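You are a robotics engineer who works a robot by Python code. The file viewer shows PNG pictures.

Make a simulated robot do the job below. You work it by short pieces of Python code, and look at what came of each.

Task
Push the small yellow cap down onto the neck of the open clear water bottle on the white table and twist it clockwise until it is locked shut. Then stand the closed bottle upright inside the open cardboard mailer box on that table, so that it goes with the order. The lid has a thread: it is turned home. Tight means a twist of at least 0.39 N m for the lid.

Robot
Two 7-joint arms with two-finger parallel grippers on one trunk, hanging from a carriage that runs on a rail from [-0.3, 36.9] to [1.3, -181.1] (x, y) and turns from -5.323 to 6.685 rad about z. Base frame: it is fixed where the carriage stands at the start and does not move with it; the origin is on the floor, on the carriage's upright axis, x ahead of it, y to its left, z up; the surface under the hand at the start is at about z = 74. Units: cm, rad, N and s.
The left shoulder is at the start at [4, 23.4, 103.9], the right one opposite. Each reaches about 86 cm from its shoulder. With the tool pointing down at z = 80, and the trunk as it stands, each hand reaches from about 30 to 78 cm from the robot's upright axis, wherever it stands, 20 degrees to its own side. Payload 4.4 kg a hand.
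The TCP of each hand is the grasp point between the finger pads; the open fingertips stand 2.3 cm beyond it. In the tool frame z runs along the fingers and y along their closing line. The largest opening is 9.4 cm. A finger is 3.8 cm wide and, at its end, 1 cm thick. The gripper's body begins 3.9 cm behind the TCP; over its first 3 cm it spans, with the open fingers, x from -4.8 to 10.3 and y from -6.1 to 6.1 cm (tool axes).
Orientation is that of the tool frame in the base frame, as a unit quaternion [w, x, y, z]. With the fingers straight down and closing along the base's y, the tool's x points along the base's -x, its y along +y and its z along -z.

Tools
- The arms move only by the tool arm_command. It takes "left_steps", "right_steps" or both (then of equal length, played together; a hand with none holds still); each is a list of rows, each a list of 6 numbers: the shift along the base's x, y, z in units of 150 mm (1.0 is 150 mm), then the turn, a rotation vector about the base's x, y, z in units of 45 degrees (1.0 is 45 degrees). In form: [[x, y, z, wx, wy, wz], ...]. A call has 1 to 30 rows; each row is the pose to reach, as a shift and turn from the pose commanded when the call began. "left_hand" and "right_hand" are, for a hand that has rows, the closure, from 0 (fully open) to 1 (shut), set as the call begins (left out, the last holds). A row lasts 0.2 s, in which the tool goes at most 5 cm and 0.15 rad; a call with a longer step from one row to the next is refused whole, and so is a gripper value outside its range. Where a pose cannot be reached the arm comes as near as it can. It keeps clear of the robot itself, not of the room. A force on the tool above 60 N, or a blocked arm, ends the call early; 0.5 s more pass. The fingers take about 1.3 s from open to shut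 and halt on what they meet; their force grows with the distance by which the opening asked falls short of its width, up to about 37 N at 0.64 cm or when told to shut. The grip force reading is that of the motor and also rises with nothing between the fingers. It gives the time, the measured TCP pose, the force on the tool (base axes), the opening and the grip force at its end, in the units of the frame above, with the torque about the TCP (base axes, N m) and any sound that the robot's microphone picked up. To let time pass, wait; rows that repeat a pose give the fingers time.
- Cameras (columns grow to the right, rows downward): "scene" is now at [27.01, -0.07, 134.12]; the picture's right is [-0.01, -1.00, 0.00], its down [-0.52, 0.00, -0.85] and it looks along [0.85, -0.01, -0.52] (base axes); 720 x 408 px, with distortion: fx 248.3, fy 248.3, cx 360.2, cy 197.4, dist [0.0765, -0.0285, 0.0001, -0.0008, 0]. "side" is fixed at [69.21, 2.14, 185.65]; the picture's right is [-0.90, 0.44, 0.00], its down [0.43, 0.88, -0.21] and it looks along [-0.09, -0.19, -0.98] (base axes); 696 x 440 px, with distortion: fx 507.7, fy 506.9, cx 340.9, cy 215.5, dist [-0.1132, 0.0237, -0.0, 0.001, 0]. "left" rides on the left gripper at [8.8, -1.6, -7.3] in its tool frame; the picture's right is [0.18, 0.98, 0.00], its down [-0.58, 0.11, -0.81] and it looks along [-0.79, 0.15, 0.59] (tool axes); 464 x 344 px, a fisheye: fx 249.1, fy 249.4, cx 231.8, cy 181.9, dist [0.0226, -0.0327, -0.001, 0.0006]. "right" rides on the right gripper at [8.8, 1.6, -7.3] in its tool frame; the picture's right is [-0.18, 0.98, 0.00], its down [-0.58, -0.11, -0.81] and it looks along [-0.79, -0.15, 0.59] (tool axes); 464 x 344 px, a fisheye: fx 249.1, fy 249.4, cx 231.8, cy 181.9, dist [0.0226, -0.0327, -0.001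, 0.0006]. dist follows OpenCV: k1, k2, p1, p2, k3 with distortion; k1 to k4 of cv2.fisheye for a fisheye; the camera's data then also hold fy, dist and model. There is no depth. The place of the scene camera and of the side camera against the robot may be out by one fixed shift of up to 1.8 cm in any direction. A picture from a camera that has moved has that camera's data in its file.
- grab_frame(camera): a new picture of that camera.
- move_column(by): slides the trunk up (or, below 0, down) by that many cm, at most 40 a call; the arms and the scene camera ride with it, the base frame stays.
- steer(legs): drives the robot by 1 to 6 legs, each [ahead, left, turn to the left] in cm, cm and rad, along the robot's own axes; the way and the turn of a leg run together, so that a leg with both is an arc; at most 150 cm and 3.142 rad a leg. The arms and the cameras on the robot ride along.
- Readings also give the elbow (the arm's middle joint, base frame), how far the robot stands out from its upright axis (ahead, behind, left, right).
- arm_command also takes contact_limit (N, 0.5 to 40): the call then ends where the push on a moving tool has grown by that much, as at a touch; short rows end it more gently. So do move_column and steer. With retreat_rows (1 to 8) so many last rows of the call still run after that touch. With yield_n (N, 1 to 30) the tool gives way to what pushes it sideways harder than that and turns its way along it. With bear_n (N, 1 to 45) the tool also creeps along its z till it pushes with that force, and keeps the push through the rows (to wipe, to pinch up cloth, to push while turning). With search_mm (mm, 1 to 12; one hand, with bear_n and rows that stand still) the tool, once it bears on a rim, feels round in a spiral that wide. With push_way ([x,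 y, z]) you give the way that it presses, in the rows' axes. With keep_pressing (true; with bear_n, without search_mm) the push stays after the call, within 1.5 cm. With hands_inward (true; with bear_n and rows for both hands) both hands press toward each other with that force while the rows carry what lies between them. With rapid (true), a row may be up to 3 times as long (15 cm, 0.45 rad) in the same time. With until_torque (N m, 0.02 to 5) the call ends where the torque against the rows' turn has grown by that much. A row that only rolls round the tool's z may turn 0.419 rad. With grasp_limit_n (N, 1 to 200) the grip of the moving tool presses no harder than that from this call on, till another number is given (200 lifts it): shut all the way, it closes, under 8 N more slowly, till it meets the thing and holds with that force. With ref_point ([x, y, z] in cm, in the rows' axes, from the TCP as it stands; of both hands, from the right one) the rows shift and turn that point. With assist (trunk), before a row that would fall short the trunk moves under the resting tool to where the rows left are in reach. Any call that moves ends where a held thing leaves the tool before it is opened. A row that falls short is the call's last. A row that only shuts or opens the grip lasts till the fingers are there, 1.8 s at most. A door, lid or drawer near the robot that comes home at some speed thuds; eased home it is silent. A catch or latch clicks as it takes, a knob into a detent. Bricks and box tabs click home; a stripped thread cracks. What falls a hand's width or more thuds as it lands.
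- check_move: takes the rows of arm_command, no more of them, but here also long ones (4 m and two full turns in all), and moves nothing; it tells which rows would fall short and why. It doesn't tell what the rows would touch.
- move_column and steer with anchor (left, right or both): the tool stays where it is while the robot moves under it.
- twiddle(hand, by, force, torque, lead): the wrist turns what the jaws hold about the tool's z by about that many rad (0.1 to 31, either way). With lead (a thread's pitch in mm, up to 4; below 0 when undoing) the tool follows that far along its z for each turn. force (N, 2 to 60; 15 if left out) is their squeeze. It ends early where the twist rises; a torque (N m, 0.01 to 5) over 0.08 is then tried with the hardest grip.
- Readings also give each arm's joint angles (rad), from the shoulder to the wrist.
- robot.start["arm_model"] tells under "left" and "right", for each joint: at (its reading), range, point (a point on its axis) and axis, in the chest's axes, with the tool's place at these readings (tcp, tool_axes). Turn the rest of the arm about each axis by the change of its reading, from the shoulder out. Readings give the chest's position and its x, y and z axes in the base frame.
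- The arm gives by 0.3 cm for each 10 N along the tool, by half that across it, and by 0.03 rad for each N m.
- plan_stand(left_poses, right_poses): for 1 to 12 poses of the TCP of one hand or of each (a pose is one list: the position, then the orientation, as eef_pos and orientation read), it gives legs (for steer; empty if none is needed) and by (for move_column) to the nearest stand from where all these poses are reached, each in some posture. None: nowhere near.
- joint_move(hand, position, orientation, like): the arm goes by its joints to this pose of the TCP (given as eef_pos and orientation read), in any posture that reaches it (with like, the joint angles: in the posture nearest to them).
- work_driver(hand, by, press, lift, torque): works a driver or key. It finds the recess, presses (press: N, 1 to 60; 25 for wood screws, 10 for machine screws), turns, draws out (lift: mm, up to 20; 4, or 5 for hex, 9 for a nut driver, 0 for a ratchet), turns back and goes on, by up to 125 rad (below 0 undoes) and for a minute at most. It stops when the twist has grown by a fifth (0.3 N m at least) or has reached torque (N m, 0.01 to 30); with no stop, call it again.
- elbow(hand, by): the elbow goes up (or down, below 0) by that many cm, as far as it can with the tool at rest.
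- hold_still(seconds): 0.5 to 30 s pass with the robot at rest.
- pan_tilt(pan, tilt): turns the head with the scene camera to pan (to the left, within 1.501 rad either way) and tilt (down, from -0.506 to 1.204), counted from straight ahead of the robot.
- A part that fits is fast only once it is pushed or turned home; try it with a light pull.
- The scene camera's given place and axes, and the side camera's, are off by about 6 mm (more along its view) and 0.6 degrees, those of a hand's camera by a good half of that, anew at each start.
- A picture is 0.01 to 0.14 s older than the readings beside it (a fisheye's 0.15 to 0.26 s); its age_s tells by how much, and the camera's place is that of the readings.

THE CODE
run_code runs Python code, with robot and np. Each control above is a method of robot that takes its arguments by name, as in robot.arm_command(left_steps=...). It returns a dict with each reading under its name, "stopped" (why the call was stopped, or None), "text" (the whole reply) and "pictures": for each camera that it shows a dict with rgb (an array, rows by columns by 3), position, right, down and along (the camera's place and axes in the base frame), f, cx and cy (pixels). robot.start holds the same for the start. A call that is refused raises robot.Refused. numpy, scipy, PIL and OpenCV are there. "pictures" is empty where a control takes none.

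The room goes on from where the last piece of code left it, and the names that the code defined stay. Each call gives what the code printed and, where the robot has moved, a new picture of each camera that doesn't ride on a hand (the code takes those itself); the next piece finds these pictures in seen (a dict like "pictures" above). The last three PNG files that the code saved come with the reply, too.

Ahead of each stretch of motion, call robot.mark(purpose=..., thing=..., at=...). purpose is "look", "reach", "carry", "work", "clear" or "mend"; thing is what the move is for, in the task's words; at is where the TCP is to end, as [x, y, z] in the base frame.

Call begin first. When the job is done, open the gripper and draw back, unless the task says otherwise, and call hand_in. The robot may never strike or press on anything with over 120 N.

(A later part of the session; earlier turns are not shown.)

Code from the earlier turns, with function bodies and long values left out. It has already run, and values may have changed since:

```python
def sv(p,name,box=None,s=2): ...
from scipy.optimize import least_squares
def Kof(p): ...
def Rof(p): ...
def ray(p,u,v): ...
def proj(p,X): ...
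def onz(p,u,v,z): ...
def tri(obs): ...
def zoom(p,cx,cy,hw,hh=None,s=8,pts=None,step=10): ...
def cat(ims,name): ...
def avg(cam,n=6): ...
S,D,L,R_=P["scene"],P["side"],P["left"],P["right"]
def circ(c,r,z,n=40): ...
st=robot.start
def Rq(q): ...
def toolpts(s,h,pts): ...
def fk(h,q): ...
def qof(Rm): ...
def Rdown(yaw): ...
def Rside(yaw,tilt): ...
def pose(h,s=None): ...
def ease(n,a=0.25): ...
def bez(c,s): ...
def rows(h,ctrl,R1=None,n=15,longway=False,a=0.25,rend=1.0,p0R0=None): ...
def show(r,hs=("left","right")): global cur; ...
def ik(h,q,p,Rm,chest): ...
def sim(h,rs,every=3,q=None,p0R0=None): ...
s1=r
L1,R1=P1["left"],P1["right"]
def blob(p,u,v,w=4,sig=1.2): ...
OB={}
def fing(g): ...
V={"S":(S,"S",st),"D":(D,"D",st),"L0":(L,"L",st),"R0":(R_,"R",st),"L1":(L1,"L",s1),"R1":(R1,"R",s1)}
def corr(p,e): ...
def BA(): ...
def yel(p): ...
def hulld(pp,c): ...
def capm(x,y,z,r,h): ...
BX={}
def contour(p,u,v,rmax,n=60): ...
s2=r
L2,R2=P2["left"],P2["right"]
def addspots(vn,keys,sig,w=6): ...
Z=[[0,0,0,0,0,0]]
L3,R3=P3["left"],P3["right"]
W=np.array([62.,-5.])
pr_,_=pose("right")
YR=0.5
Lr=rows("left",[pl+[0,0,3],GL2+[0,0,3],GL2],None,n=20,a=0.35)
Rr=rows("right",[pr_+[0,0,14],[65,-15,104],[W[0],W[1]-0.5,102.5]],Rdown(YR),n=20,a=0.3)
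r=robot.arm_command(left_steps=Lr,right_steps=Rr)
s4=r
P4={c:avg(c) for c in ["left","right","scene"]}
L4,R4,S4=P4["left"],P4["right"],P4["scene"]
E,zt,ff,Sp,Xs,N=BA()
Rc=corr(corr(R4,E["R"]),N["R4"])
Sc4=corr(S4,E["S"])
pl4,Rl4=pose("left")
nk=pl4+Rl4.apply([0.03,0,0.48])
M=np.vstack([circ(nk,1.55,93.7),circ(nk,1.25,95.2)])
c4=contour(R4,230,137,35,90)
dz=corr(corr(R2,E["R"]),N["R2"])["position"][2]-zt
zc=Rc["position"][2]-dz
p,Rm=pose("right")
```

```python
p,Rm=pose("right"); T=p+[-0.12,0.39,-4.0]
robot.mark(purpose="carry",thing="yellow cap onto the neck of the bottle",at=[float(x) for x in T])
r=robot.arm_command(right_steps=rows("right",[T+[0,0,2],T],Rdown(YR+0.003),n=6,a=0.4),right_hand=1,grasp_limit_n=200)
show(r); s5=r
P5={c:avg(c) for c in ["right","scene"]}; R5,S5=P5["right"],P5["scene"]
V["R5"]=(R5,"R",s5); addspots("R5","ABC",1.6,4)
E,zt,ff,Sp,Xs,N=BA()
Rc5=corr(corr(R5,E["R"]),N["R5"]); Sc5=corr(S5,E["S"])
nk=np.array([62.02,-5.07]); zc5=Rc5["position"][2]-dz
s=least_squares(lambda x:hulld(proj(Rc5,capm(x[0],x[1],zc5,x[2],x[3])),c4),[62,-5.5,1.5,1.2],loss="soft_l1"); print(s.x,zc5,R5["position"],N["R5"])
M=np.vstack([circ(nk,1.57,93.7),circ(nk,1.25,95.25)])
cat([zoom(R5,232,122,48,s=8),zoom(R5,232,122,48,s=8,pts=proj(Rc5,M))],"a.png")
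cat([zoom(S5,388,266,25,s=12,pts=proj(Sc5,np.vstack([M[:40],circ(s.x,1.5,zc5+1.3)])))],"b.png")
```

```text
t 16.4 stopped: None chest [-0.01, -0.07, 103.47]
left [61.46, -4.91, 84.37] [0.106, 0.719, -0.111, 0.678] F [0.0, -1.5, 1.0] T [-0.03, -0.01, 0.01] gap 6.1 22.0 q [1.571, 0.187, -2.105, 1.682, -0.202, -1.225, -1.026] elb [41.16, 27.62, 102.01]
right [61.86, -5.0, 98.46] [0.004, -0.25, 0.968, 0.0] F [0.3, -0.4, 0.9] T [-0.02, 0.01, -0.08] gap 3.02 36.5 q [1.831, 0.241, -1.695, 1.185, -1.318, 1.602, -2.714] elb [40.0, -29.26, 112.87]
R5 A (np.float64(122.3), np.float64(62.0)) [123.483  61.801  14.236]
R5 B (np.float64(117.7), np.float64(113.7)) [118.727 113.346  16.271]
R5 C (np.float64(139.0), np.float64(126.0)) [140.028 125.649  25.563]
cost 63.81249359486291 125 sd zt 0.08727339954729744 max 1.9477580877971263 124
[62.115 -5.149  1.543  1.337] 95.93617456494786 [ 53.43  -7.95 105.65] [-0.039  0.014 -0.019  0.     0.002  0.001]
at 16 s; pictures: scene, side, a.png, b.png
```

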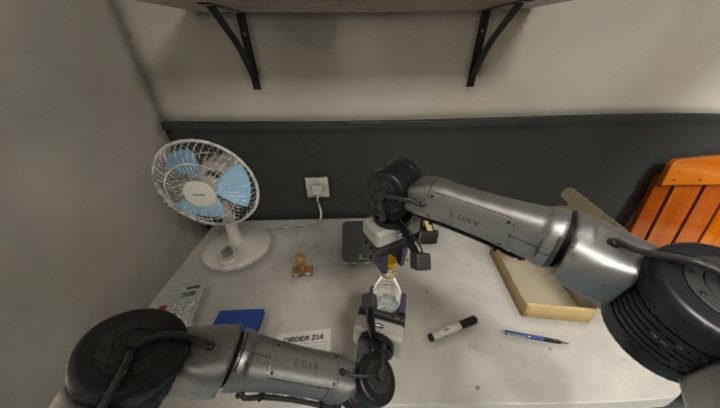

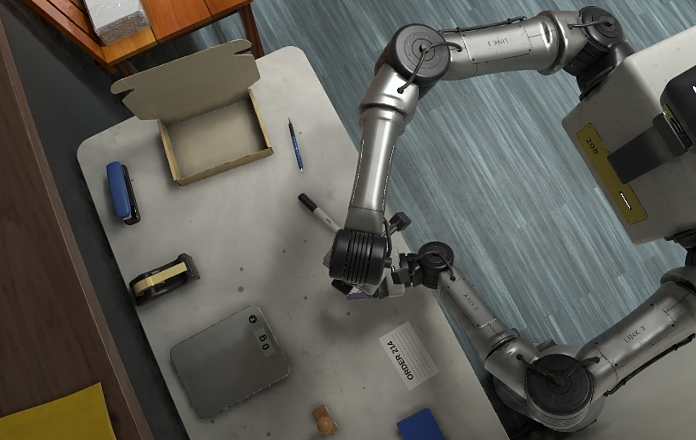

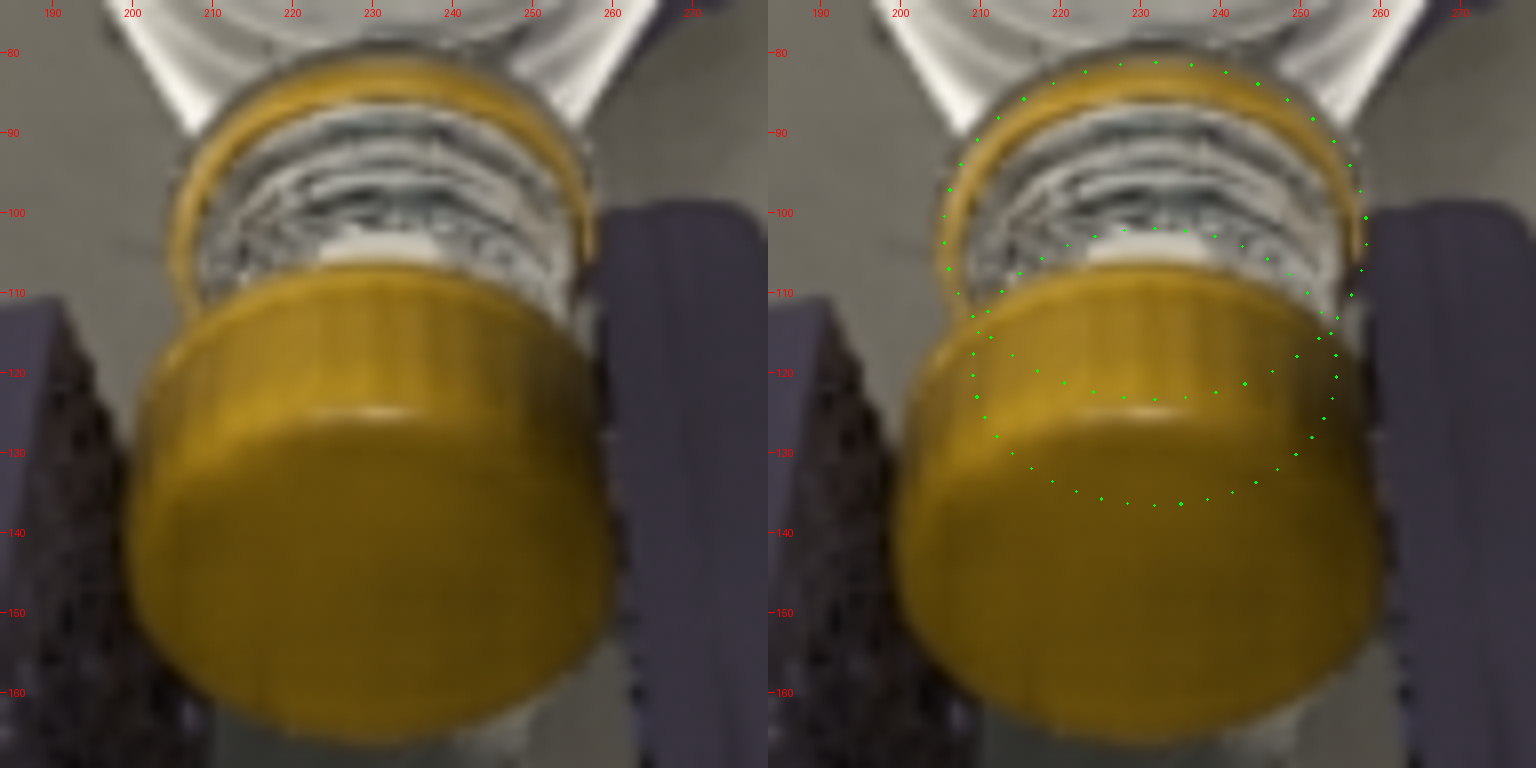

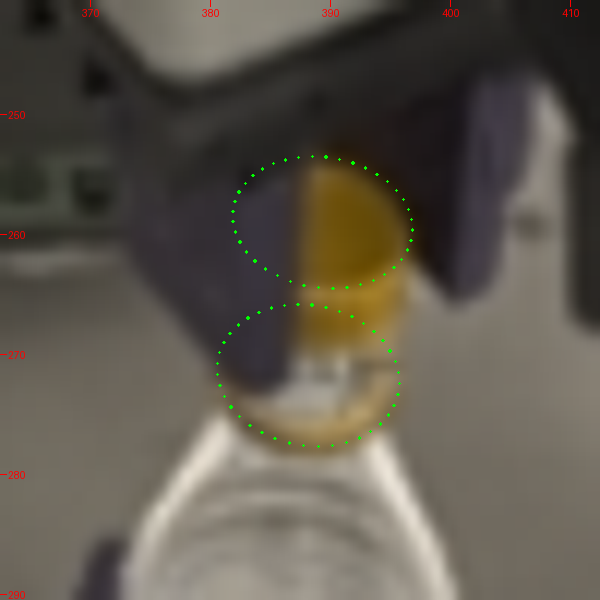

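```python
robot.mark(purpose="work",thing="yellow cap: push down onto the neck",at=[61.8,-5.0,96.9])
rs=[[-0.07/15,0.04/15,0,0,0,0]]*7
r=robot.arm_command(right_steps=rs,bear_n=10)
show(r); s6=r; print(r["text"][-900:])
R6=avg("right");S6=avg("scene"); print(R6["position"])
cat([zoom(R6,232,128,48,s=8),zoom(S6,388,266,25,s=12)],"a.png")
```

```text
t 18.0 stopped: None chest [-0.04, -0.03, 103.69]
left [61.49, -4.92, 84.37] [0.105, 0.721, -0.111, 0.676] F [-1.3, -0.2, -0.4] T [0.01, 0.07, -0.03] gap 6.1 22.1 q [1.571, 0.187, -2.105, 1.682, -0.199, -1.225, -1.028] elb [41.56, 27.63, 101.97]
right [61.93, -5.02, 97.62] [0.007, -0.248, 0.969, 0.0] F [0.6, -0.6, 10.3] T [-0.02, -0.11, 0.0] gap 3.02 36.1 q [1.817, 0.248, -1.698, 1.203, -1.332, 1.585, -2.702] elb [40.02, -29.6, 112.04]
an force: [-1.2, -0.6, 0.55]
left_ft_torque: [0.01, 0.07, -0.03]
left_finger_gap: 6.1
left_grasp_force: 22.1
left_joint angles: [1.571, 0.187, -2.105, 1.682, -0.199, -1.225, -1.028]
left_elbow: [41.56, 27.63, 101.97]
right_eef_pos: [61.93, -5.02, 97.62]
right_orientation: [0.007, -0.248, 0.969, 0.0]
right_ft_force: [0.6, -0.6, 10.3]
right_mean force: [-0.31, 0.06, 7.27]
right_ft_torque: [-0.02, -0.11, 0.0]
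right_finger_gap: 3.02
right_grasp_force: 36.1
right_joint angles: [1.817, 0.248, -1.698, 1.203, -1.332, 1.585, -2.702]
right_elbow: [40.02, -29.6, 112.04]
right joints allow a turn about the tool's z of: [5.934, -0.175]
trunk travel left (down, up): [-25.2, 51.8]
robot x, y, heading: [-0.13, 0.09, 0.001]
stands out: [67.1, 9.4, 34.8, 37.1]
chest position: [-0.04, -0.03, 103.69]
chest axes: [[1.0, 0.0, 0.0004], [0.0, 1.0, -0.0001], [-0.0004, 0.0001, 1.0]]
head pan, tilt: [-0.007, 0.55]
[ 53.38  -7.95 104.66]
at 18 s; pictures: scene, side, a.png
```

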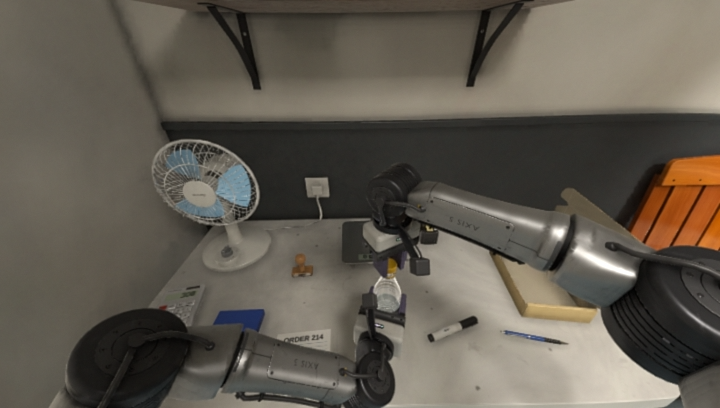

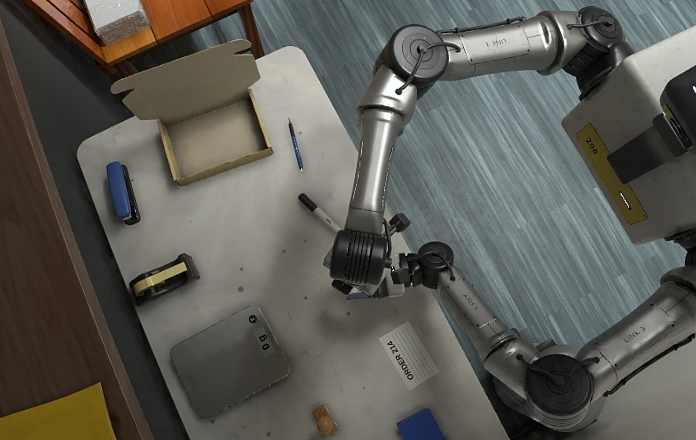

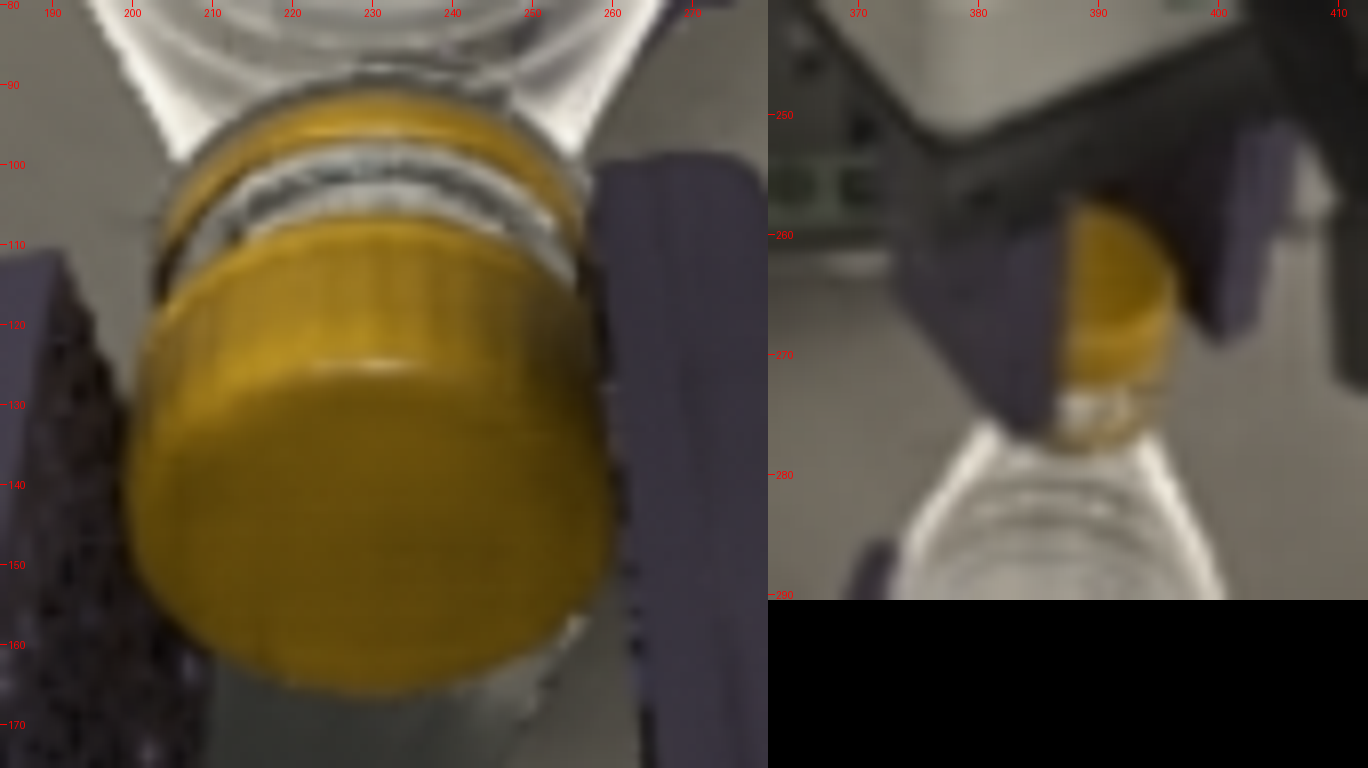

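```python
r=robot.arm_command(right_steps=Z*2,bear_n=12,search_mm=3)
show(r); s7=r; print(r["text"][:600]); print([k for k in r if k not in s6]); print(r["text"][-700:])
R7=avg("right");S7=avg("scene"); print(R7["position"])
cat([zoom(R7,232,128,48,s=8),zoom(S7,388,266,25,s=12)],"a.png")
```

```text
t 24.4 stopped: stopped in row 2 (right hand): it sank and bears again, or is held from two sides; the commanded pose is now the measured one chest [-0.09, -0.02, 103.66]
left [61.48, -4.9, 84.37] [0.106, 0.719, -0.112, 0.677] F [0.5, 0.0, -1.1] T [0.05, 0.07, 0.02] gap 6.1 21.3 q [1.573, 0.187, -2.105, 1.682, -0.201, -1.225, -1.026] elb [41.56, 27.63, 101.97]
right [62.0, -4.86, 97.06] [-0.004, -0.248, 0.969, 0.001] F [-0.8, 0.6, -0.2] T [-0.02, -0.08, 0.0] gap 3.02 36.1 q [1.805, 0.234, -1.695, 1.171, -1.33, 1.602, -2.719] elb [40.14, -29.07, 111.65]
clock: 24.4
left_eef_pos: [61.48, -4.9, 84.37]
left_orientation: [0.106, 0.719, -0.112, 0.677]
left_ft_force: [0.5, 0.0, -1.1]
left_mean force: [-0.93, 0.45, -0.29]
left_ft_torque: [0.05, 0.07, 0.02]
left_finger_gap: 6.1
left_grasp_force: 21.3
left_joint angles: [1.573, 0.187, -2.105, 1.682, -0.201, -1.225, -1.026]
left_elbow: [41.56, 27.63, 101.97]
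right_eef_pos: [62.0, -4.86, 97.06]
right_orientation: [-0.004, -0.248, 0.969, 0.001]
right_ft_force: [-0.8, 0.6, -0.2]
right_mean force: [-0.08, -0.57, 7.99]
right_ft_torque: [-0.02, -0.08, 0.0]
right_finger_gap: 3.02
right_grasp_force: 36.1
right
['the right tool went since the first touch', 'stopped in row 2 (right hand)']
ight_ft_torque: [-0.02, -0.08, 0.0]
right_finger_gap: 3.02
right_grasp_force: 36.1
right_joint angles: [1.805, 0.234, -1.695, 1.171, -1.33, 1.602, -2.719]
right_elbow: [40.14, -29.07, 111.65]
right joints allow a turn about the tool's z of: [5.934, -0.175]
the right tool went since the first touch: [0.21, 0.05, -0.6]
trunk travel left (down, up): [-25.2, 51.8]
robot x, y, heading: [-0.13, 0.09, 0.001]
stands out: [67.7, 9.4, 34.8, 36.6]
chest position: [-0.09, -0.02, 103.66]
chest axes: [[1.0, 0.0, 0.0], [0.0, 1.0, 0.0], [0.0, 0.0, 1.0]]
head pan, tilt: [-0.007, 0.55]
stopped in row 2 (right hand): it sank and bears again, or is held from two sides; the commanded pose is now the measured one
[ 53.62  -7.78 104.28]
at 24 s; pictures: scene, side, a.png
```

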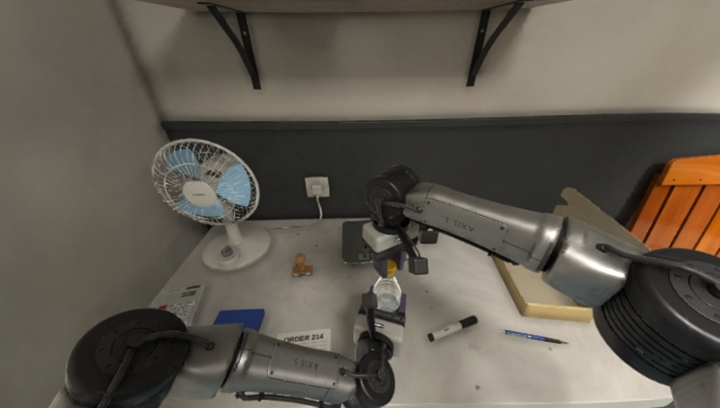

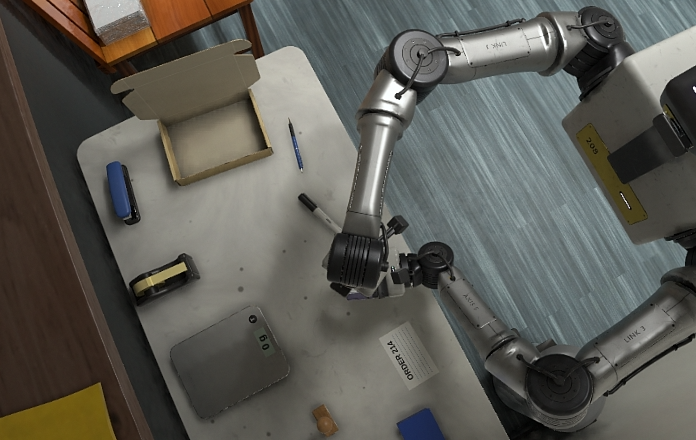

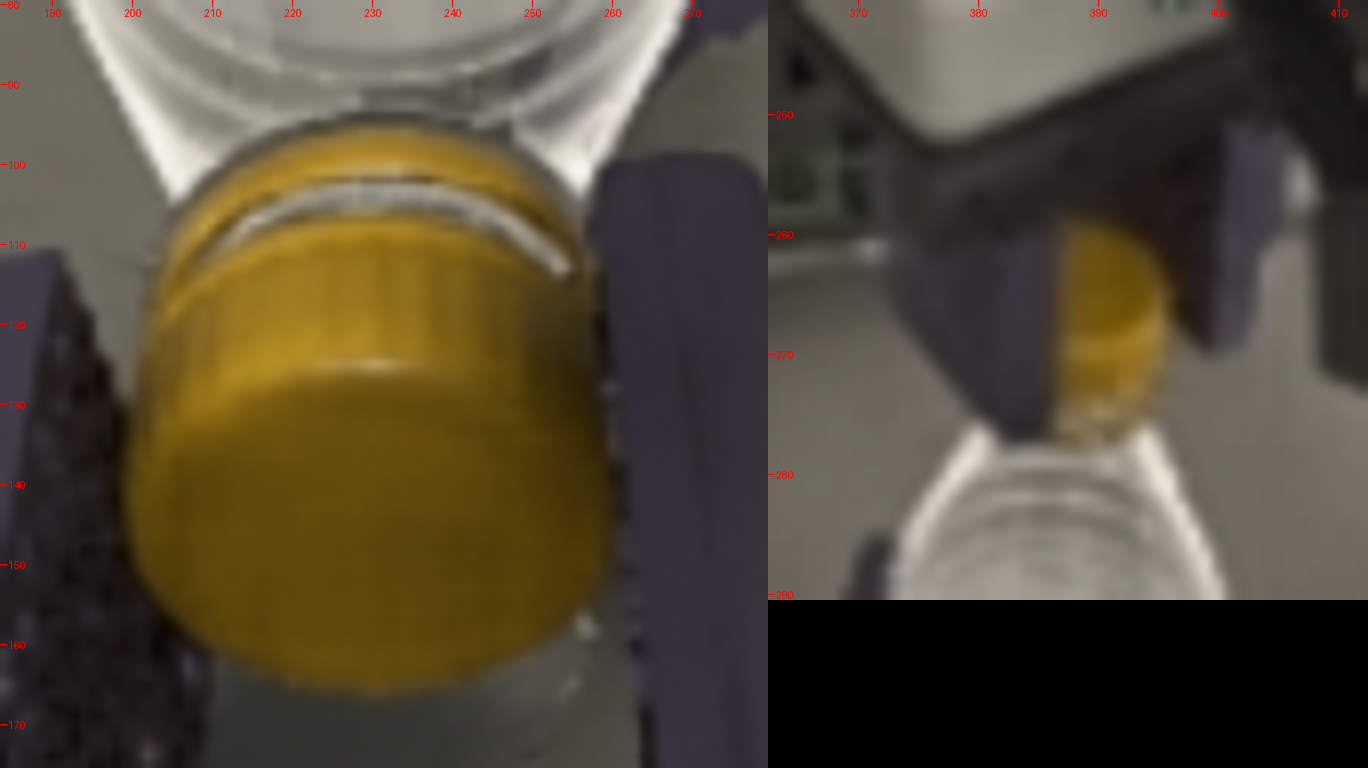

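```python
robot.mark(purpose="work",thing="yellow cap: twist clockwise until tight",at=[62.0,-4.9,96.7])
def tw(total,n):
    return [[0,0,0,0,0,float(-total*(i+1)/n/(np.pi/4))] for i in range(n)]
def tail(r):
    t=r["text"].split("\n"); print([x for x in t if "allow" in x or "mean" in x or "sound" in x or "heard" in x], t[[i for i,x in enumerate(t) if x.startswith("head pan")][0]+1:])
r=robot.arm_command(right_steps=tw(3.8,19),bear_n=7,until_torque=0.25)
show(r); s8=r; tail(r)
R8=avg("right");S8=avg("scene");L8=avg("left"); print(R8["position"])
cat([zoom(R8,232,128,48,s=8),zoom(S8,388,266,25,s=12)],"a.png"); sv(L8,"b.png")
```

```text
t 28.7 stopped: None chest [-0.06, -0.02, 103.69]
left [61.59, -4.94, 84.19] [0.106, 0.722, -0.11, 0.675] F [3.0, 0.8, 0.0] T [-0.05, 0.27, 0.0] gap 6.1 22.0 q [1.573, 0.187, -2.103, 1.681, -0.194, -1.22, -1.026] elb [41.27, 27.87, 102.06]
right [62.03, -4.95, 96.85] [0.005, 0.997, -0.077, 0.001] F [-3.7, -0.9, 6.6] T [-0.04, 0.25, 0.05] gap 3.02 36.9 q [1.929, 0.206, -1.934, 1.187, -1.145, 1.457, 1.042] elb [39.64, -28.54, 115.33]
["right joints allow a turn about the tool's z of: [2.094, -4.014]"] []
[ 70.42  -7.93 104.1 ]
at 29 s; pictures: scene, side, a.png, b.png
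```

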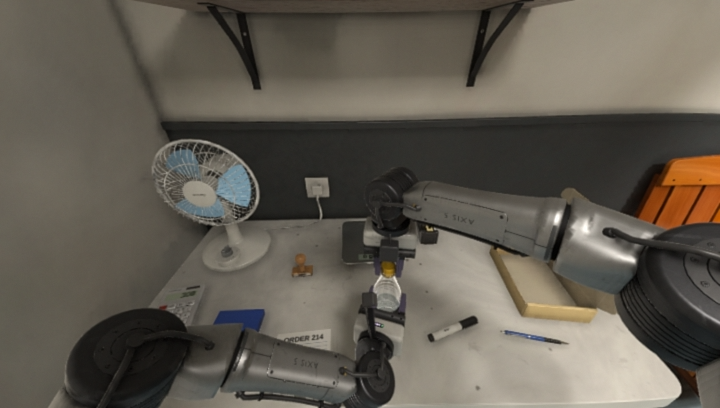

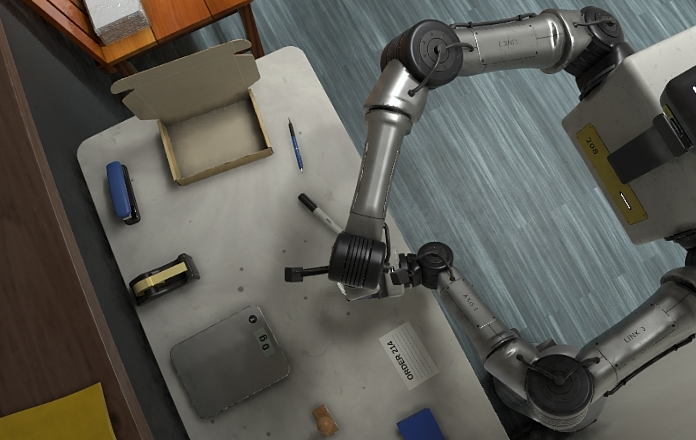

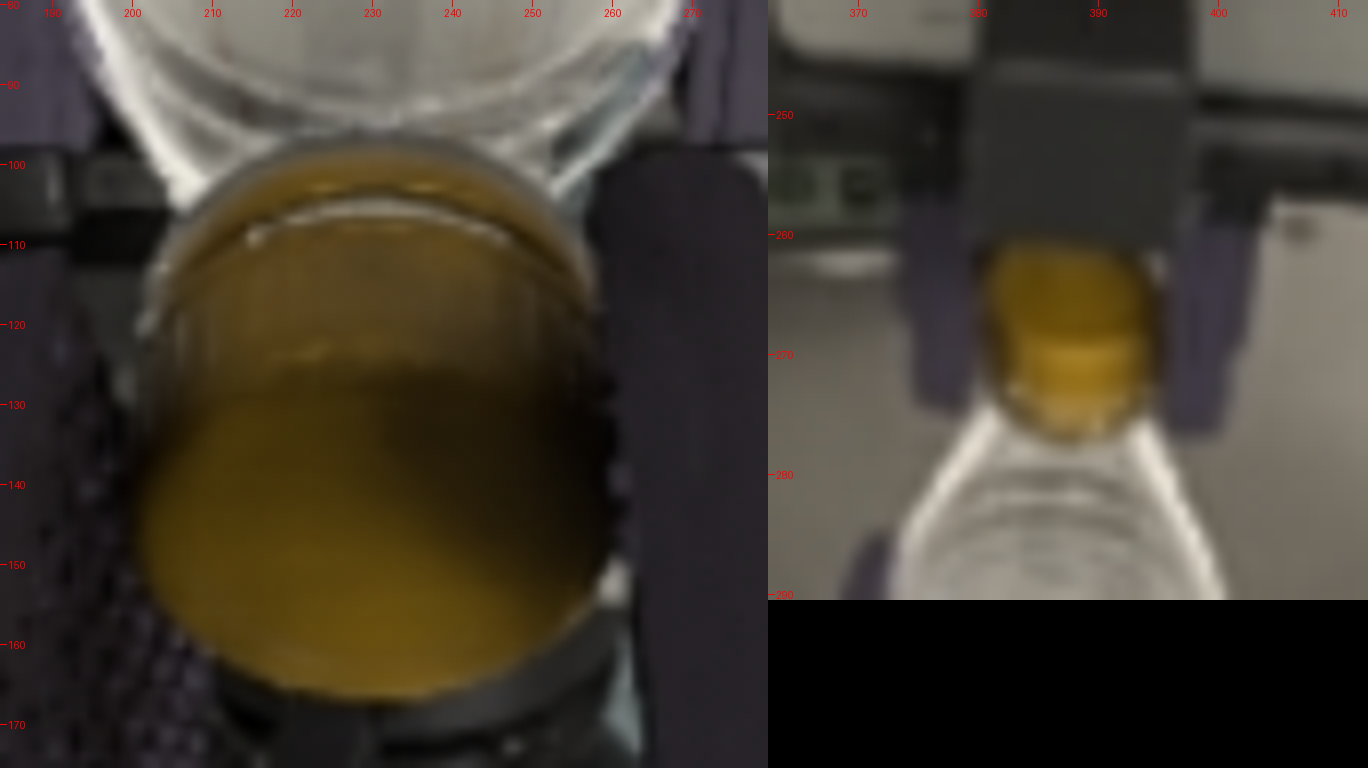

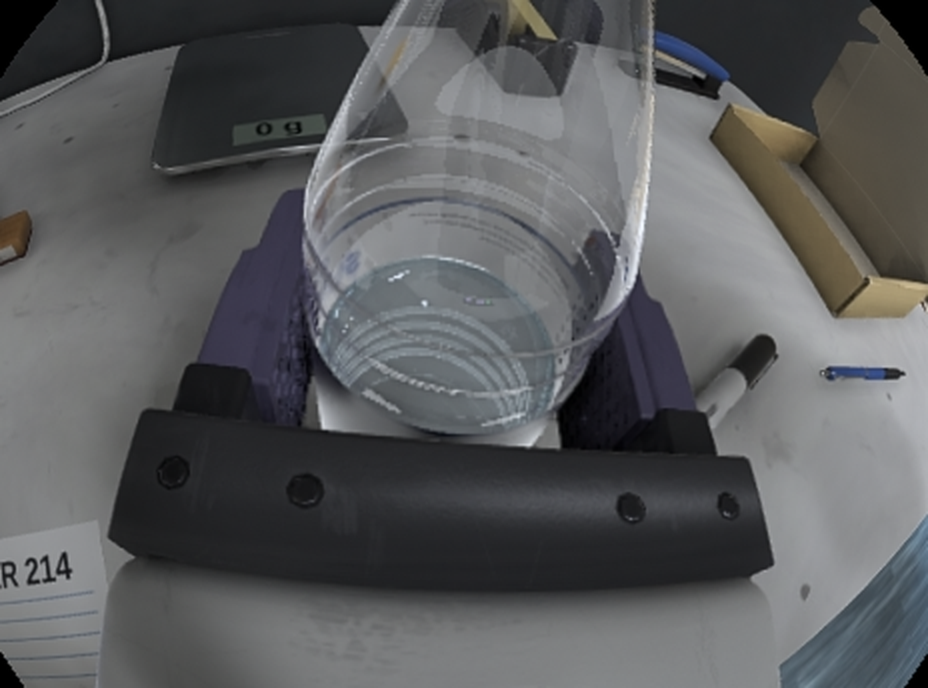

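```python
rs=tw(1.95,22)
for i,x in enumerate(rs): x[0]=-0.1/15*min(1,(i+1)/5); x[1]=-0.02/15*min(1,(i+1)/5)
r=robot.arm_command(right_steps=rs,bear_n=7,until_torque=0.45)
show(r); s9=r; tail(r)
R9=avg("right");S9=avg("scene");L9=avg("left"); print(R9["position"], (pose("right",s9)[1]*pose("right",s8)[1].inv()).as_rotvec())
cat([zoom(R9,232,128,48,s=8),zoom(S9,388,266,25,s=12)],"a.png"); sv(L9,"b.png")
```

```text
t 31.2 stopped: stopped in row 9 (right hand): the torque grew by the amount asked; the commanded pose is now the measured one chest [-0.09, -0.02, 103.68]
left [61.43, -4.88, 84.36] [0.108, 0.719, -0.115, 0.677] F [1.3, -0.6, -2.0] T [0.03, -0.1, 0.21] gap 6.1 21.8 q [1.573, 0.19, -2.107, 1.684, -0.208, -1.218, -1.026] elb [41.27, 27.87, 102.06]
right [61.9, -4.84, 96.8] [0.008, 0.907, -0.422, 0.004] F [-0.8, -0.2, 1.2] T [0.06, 0.0, -0.19] gap 3.02 36.0 q [1.965, 0.19, -2.004, 1.187, -1.084, 1.424, 1.744] elb [38.76, -27.73, 116.66]
["right joints allow a turn about the tool's z of: [1.396, -4.712]"] ['stopped in row 9 (right hand): the torque grew by the amount asked; the commanded pose is now the measured one']
[ 66.41 -12.61 104.12] [-0.007 -0.009 -0.717]
at 31 s; pictures: scene, side, a.png, b.png
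```

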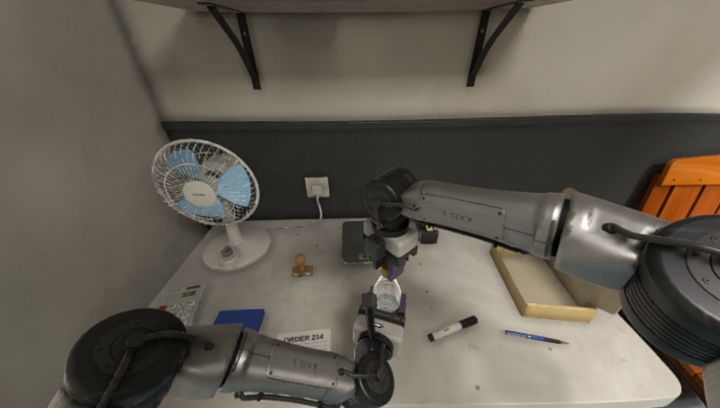

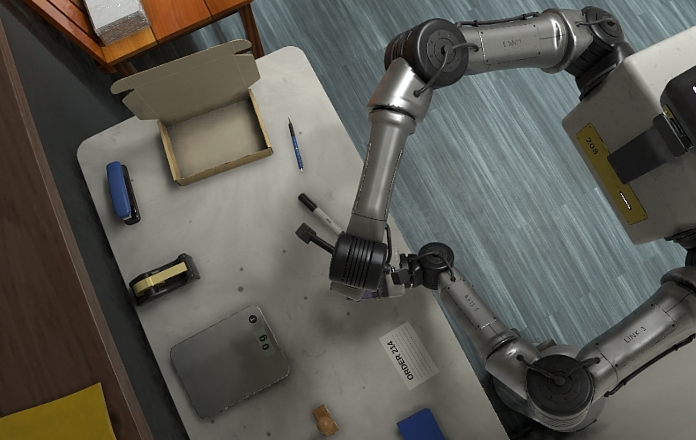

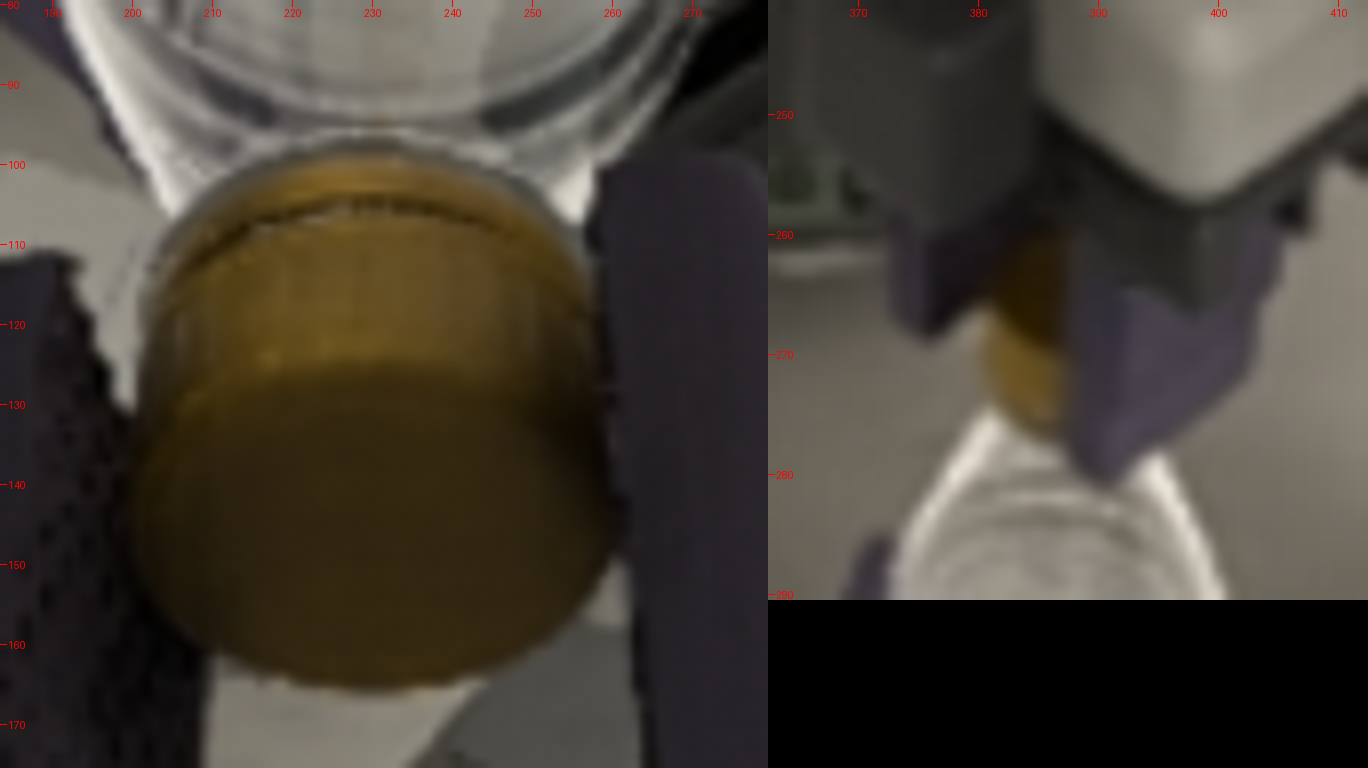

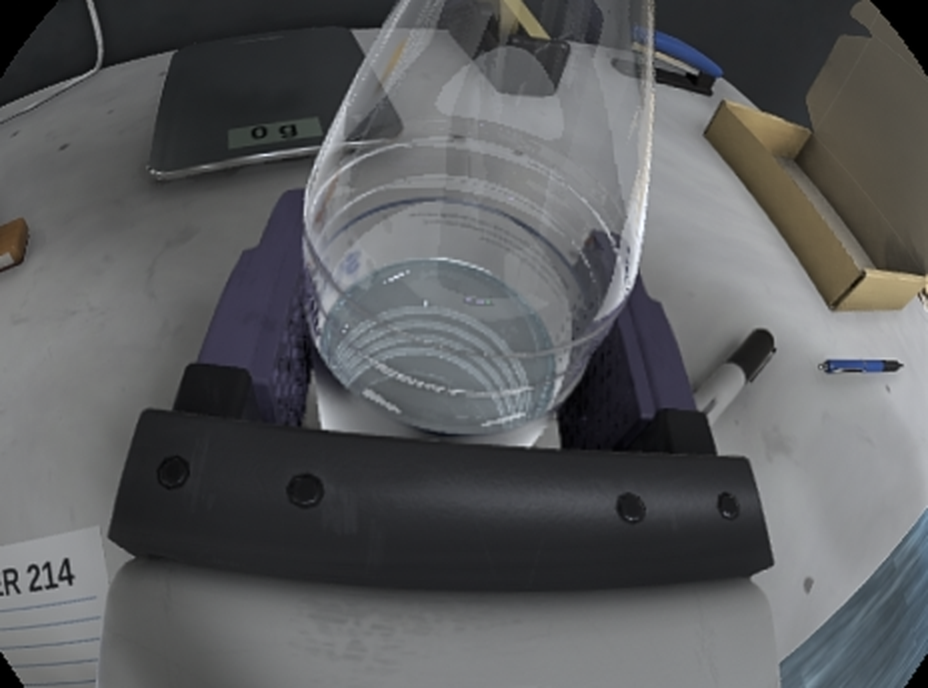

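```python
rs=tw(0.055,4); rs+=[rs[-1]]
r=robot.arm_command(right_steps=rs,until_torque=0.85)
show(r); s10=r; tail(r)
R10=avg("right");L10=avg("left"); print(R10["position"], (pose("right",s10)[1]*pose("right",s9)[1].inv()).as_rotvec())
cat([zoom(R10,232,128,48,s=8)],"a.png"); sv(L10,"b.png")
```

```text
t 32.5 stopped: None chest [-0.09, -0.02, 103.69]
left [61.4, -4.89, 84.36] [0.115, 0.718, -0.122, 0.676] F [1.1, 0.0, -0.8] T [0.0, -0.04, -0.53] gap 6.1 22.5 q [1.576, 0.197, -2.11, 1.686, -0.223, -1.194, -1.018] elb [41.07, 28.1, 102.05]
right [61.88, -4.84, 96.8] [0.007, 0.899, -0.439, 0.003] F [-0.3, -1.7, 0.0] T [-0.04, -0.01, 0.54] gap 3.02 36.0 q [1.967, 0.188, -2.009, 1.189, -1.08, 1.422, 1.78] elb [38.88, -27.76, 116.67]
["right joints allow a turn about the tool's z of: [1.396, -4.712]"] []
[ 65.88 -12.8  104.1 ] [ 0.003  0.001 -0.038]
at 32 s; pictures: scene, side, a.png, b.png
```

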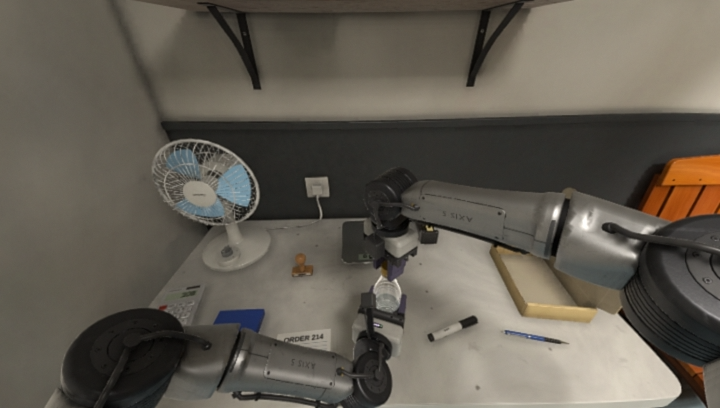

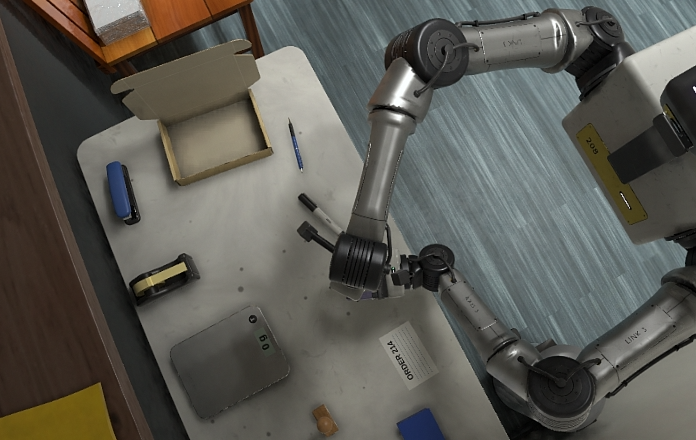

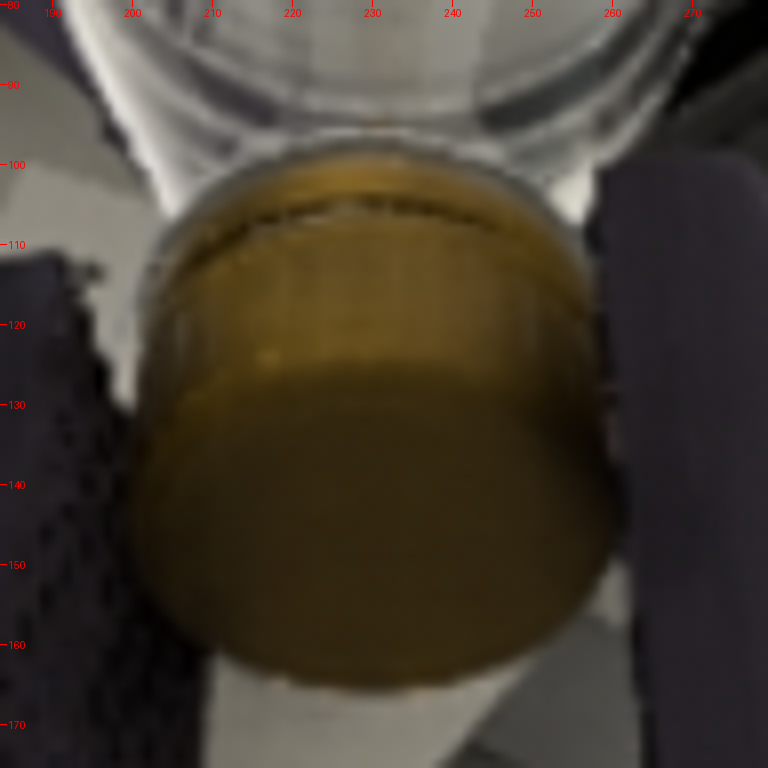

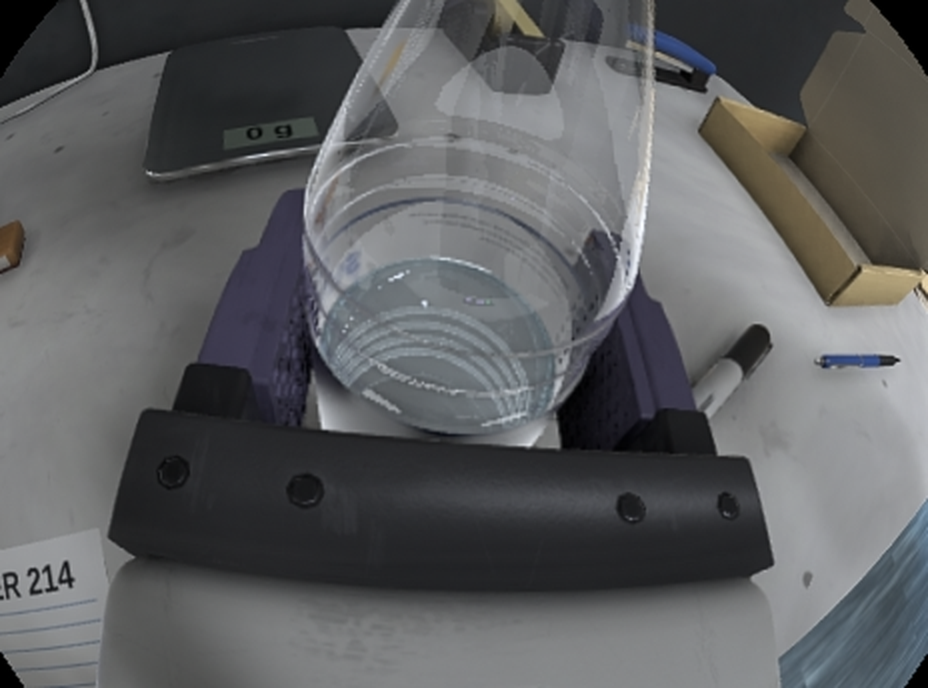

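```python
robot.mark(purpose="clear",thing="yellow cap",at=[56,-27,111])
r=robot.arm_command(right_steps=Z,right_hand=0.5); show(r); tail(r)
assert r["right_finger_gap"]>4.2
pr_,_=pose("right"); pl,_=pose("left")
Rr=rows("right",[pr_+[0,0,11],[59,-13,111],[56,-27,111]],None,n=13,a=0.35); Rr+=[Rr[-1]]*2
Lr=Z*5+rows("left",[pl+[0,0,5],[68,-7,91.8]],None,n=10,a=0.4)
print(robot.check_move(left_steps=Lr,right_steps=Rr)["text"])
robot.mark(purpose="carry",thing="closed bottle to the mailer box",at=[68,-7,91.8])
r=robot.arm_command(left_steps=Lr,right_steps=Rr); show(r); tail(r)
S11=avg("scene");D11=avg("side");L11=avg("left")
u,v=proj(corr(S11,E["S"]),[68.5,-7.1,98])[0]; u2,v2=proj(corr(D11,E["D"]),[68.5,-7.1,98])[0]
cat([zoom(S11,u,v,40,s=8),zoom(D11,u2,v2,40,s=8)],"a.png"); sv(L11,"b.png")
```

```text
t 33.2 stopped: None chest [-0.09, -0.02, 103.69]
left [61.42, -4.88, 84.36] [0.109, 0.718, -0.116, 0.678] F [-0.8, 0.0, -1.0] T [-0.01, -0.04, 0.0] gap 6.07 22.6 q [1.573, 0.192, -2.107, 1.684, -0.211, -1.211, -1.023] elb [41.56, 27.78, 102.14]
right [62.06, -4.88, 96.86] [0.008, 0.897, -0.442, 0.003] F [0.4, 0.4, -0.4] T [-0.01, -0.01, -0.03] gap 4.75 0.0 q [1.965, 0.187, -2.009, 1.182, -1.08, 1.424, 1.785] elb [38.83, -27.93, 116.64]
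['left_mean force: [0.0, 0.15, -0.31]', 'right_mean force: [-0.06, -0.14, 0.23]', "right joints allow a turn about the tool's z of: [1.396, -4.712]"] []
every row is in reach
t 36.6 stopped: None chest [0.04, -0.05, 103.39]
left [68.03, -7.0, 91.77] [0.11, 0.719, -0.117, 0.676] F [0.8, -0.5, -3.9] T [0.0, 0.03, 0.03] gap 6.07 21.8 q [1.681, 0.136, -2.04, 1.484, -0.063, -0.998, -1.084] elb [41.41, 25.56, 106.07]
right [55.77, -27.04, 110.96] [0.008, 0.897, -0.442, 0.003] F [-0.4, 0.3, -0.1] T [0.02, 0.0, -0.01] gap 4.75 0.1 q [2.255, 0.674, -1.997, 1.426, -1.075, 1.689, 1.583] elb [29.08, -44.61, 122.24]
["left joints allow a turn about the tool's z of: [2.443, -4.363]", "right joints allow a turn about the tool's z of: [1.571, -4.712]"] []
at 37 s; pictures: scene, side, a.png, b.png
```

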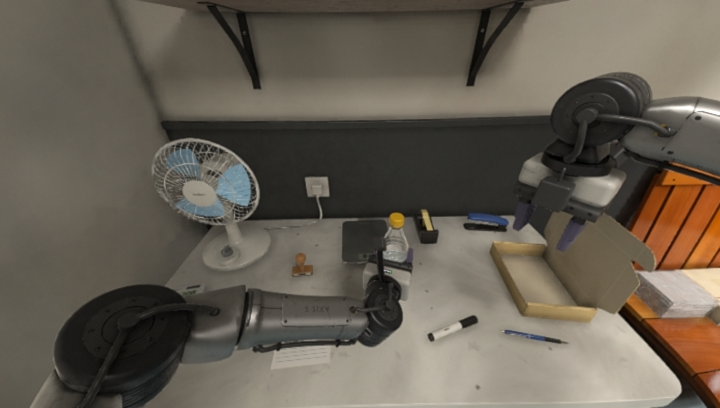

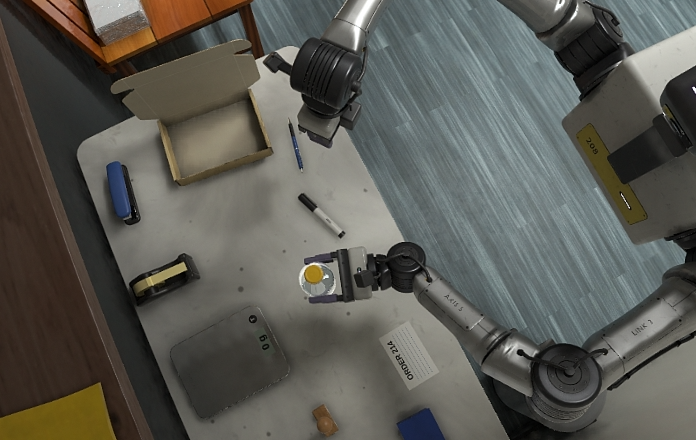

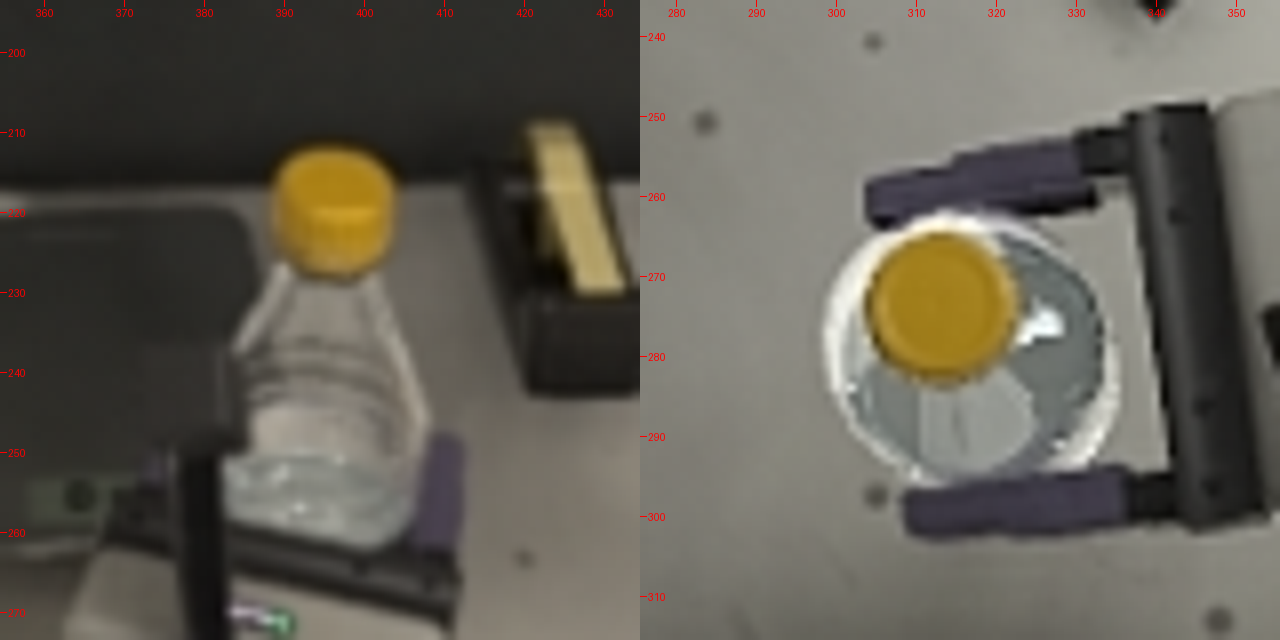

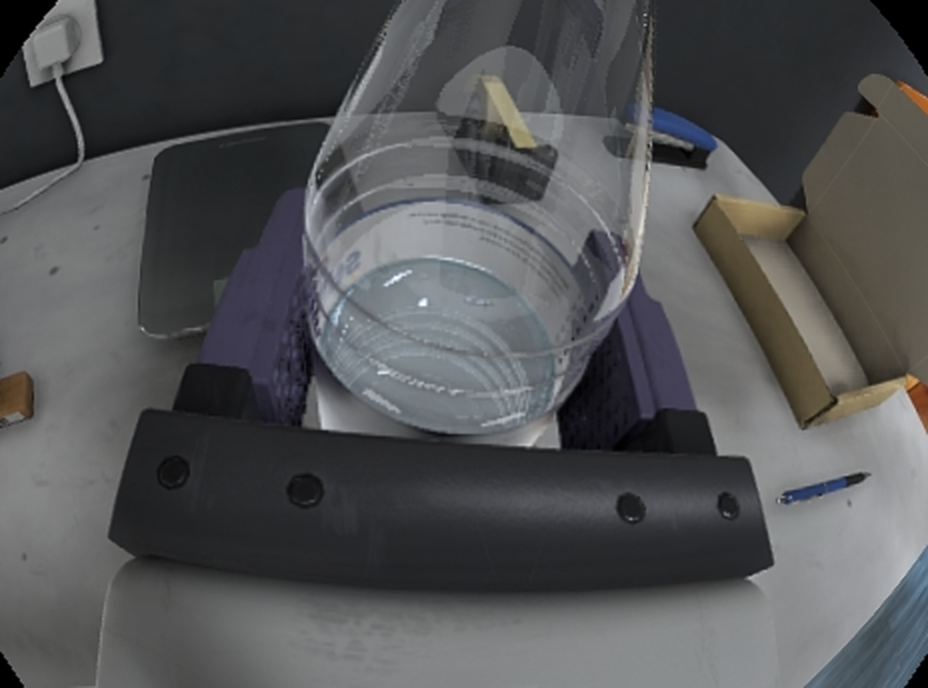

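```python
robot.mark(purpose="carry",thing="closed bottle to the mailer box",at=[68.3,-44,91.8])
r=robot.steer(legs=[[0.25,-37,0]]); show(r); tail(r); print(r["robot x, y, heading"])
D12=avg("side");L12=avg("left")
Dc=corr(D12,E["D"])
M=np.vstack([circ((75.2,-48.2),3.15,74.2)]+[BX[k][0] for k in BX])
cat([zoom(D12,230,115,110,80,s=5,pts=proj(Dc,M))],"a.png"); cat([zoom(L12,232,172,232,172,s=2,pts=proj(corr(L12,E["L"]),M),step=50)],"b.png")
```

```text
t 39.3 stopped: None chest [0.28, -36.94, 103.45]
left [68.14, -43.92, 91.78] [0.11, 0.719, -0.116, 0.676] F [-0.1, 0.4, -3.4] T [0.03, 0.02, 0.03] gap 6.07 21.4 q [1.681, 0.136, -2.04, 1.485, -0.063, -1.0, -1.084] elb [41.65, -11.08, 106.19]
right [56.2, -64.05, 110.86] [0.008, 0.897, -0.442, 0.003] F [1.1, 0.9, 1.0] T [0.02, 0.02, 0.02] gap 4.75 0.0 q [2.253, 0.672, -1.997, 1.424, -1.075, 1.689, 1.581] elb [29.25, -81.42, 122.13]
[] []
[0.17, -36.75, -0.001]
at 39 s; pictures: scene, side, a.png, b.png
```

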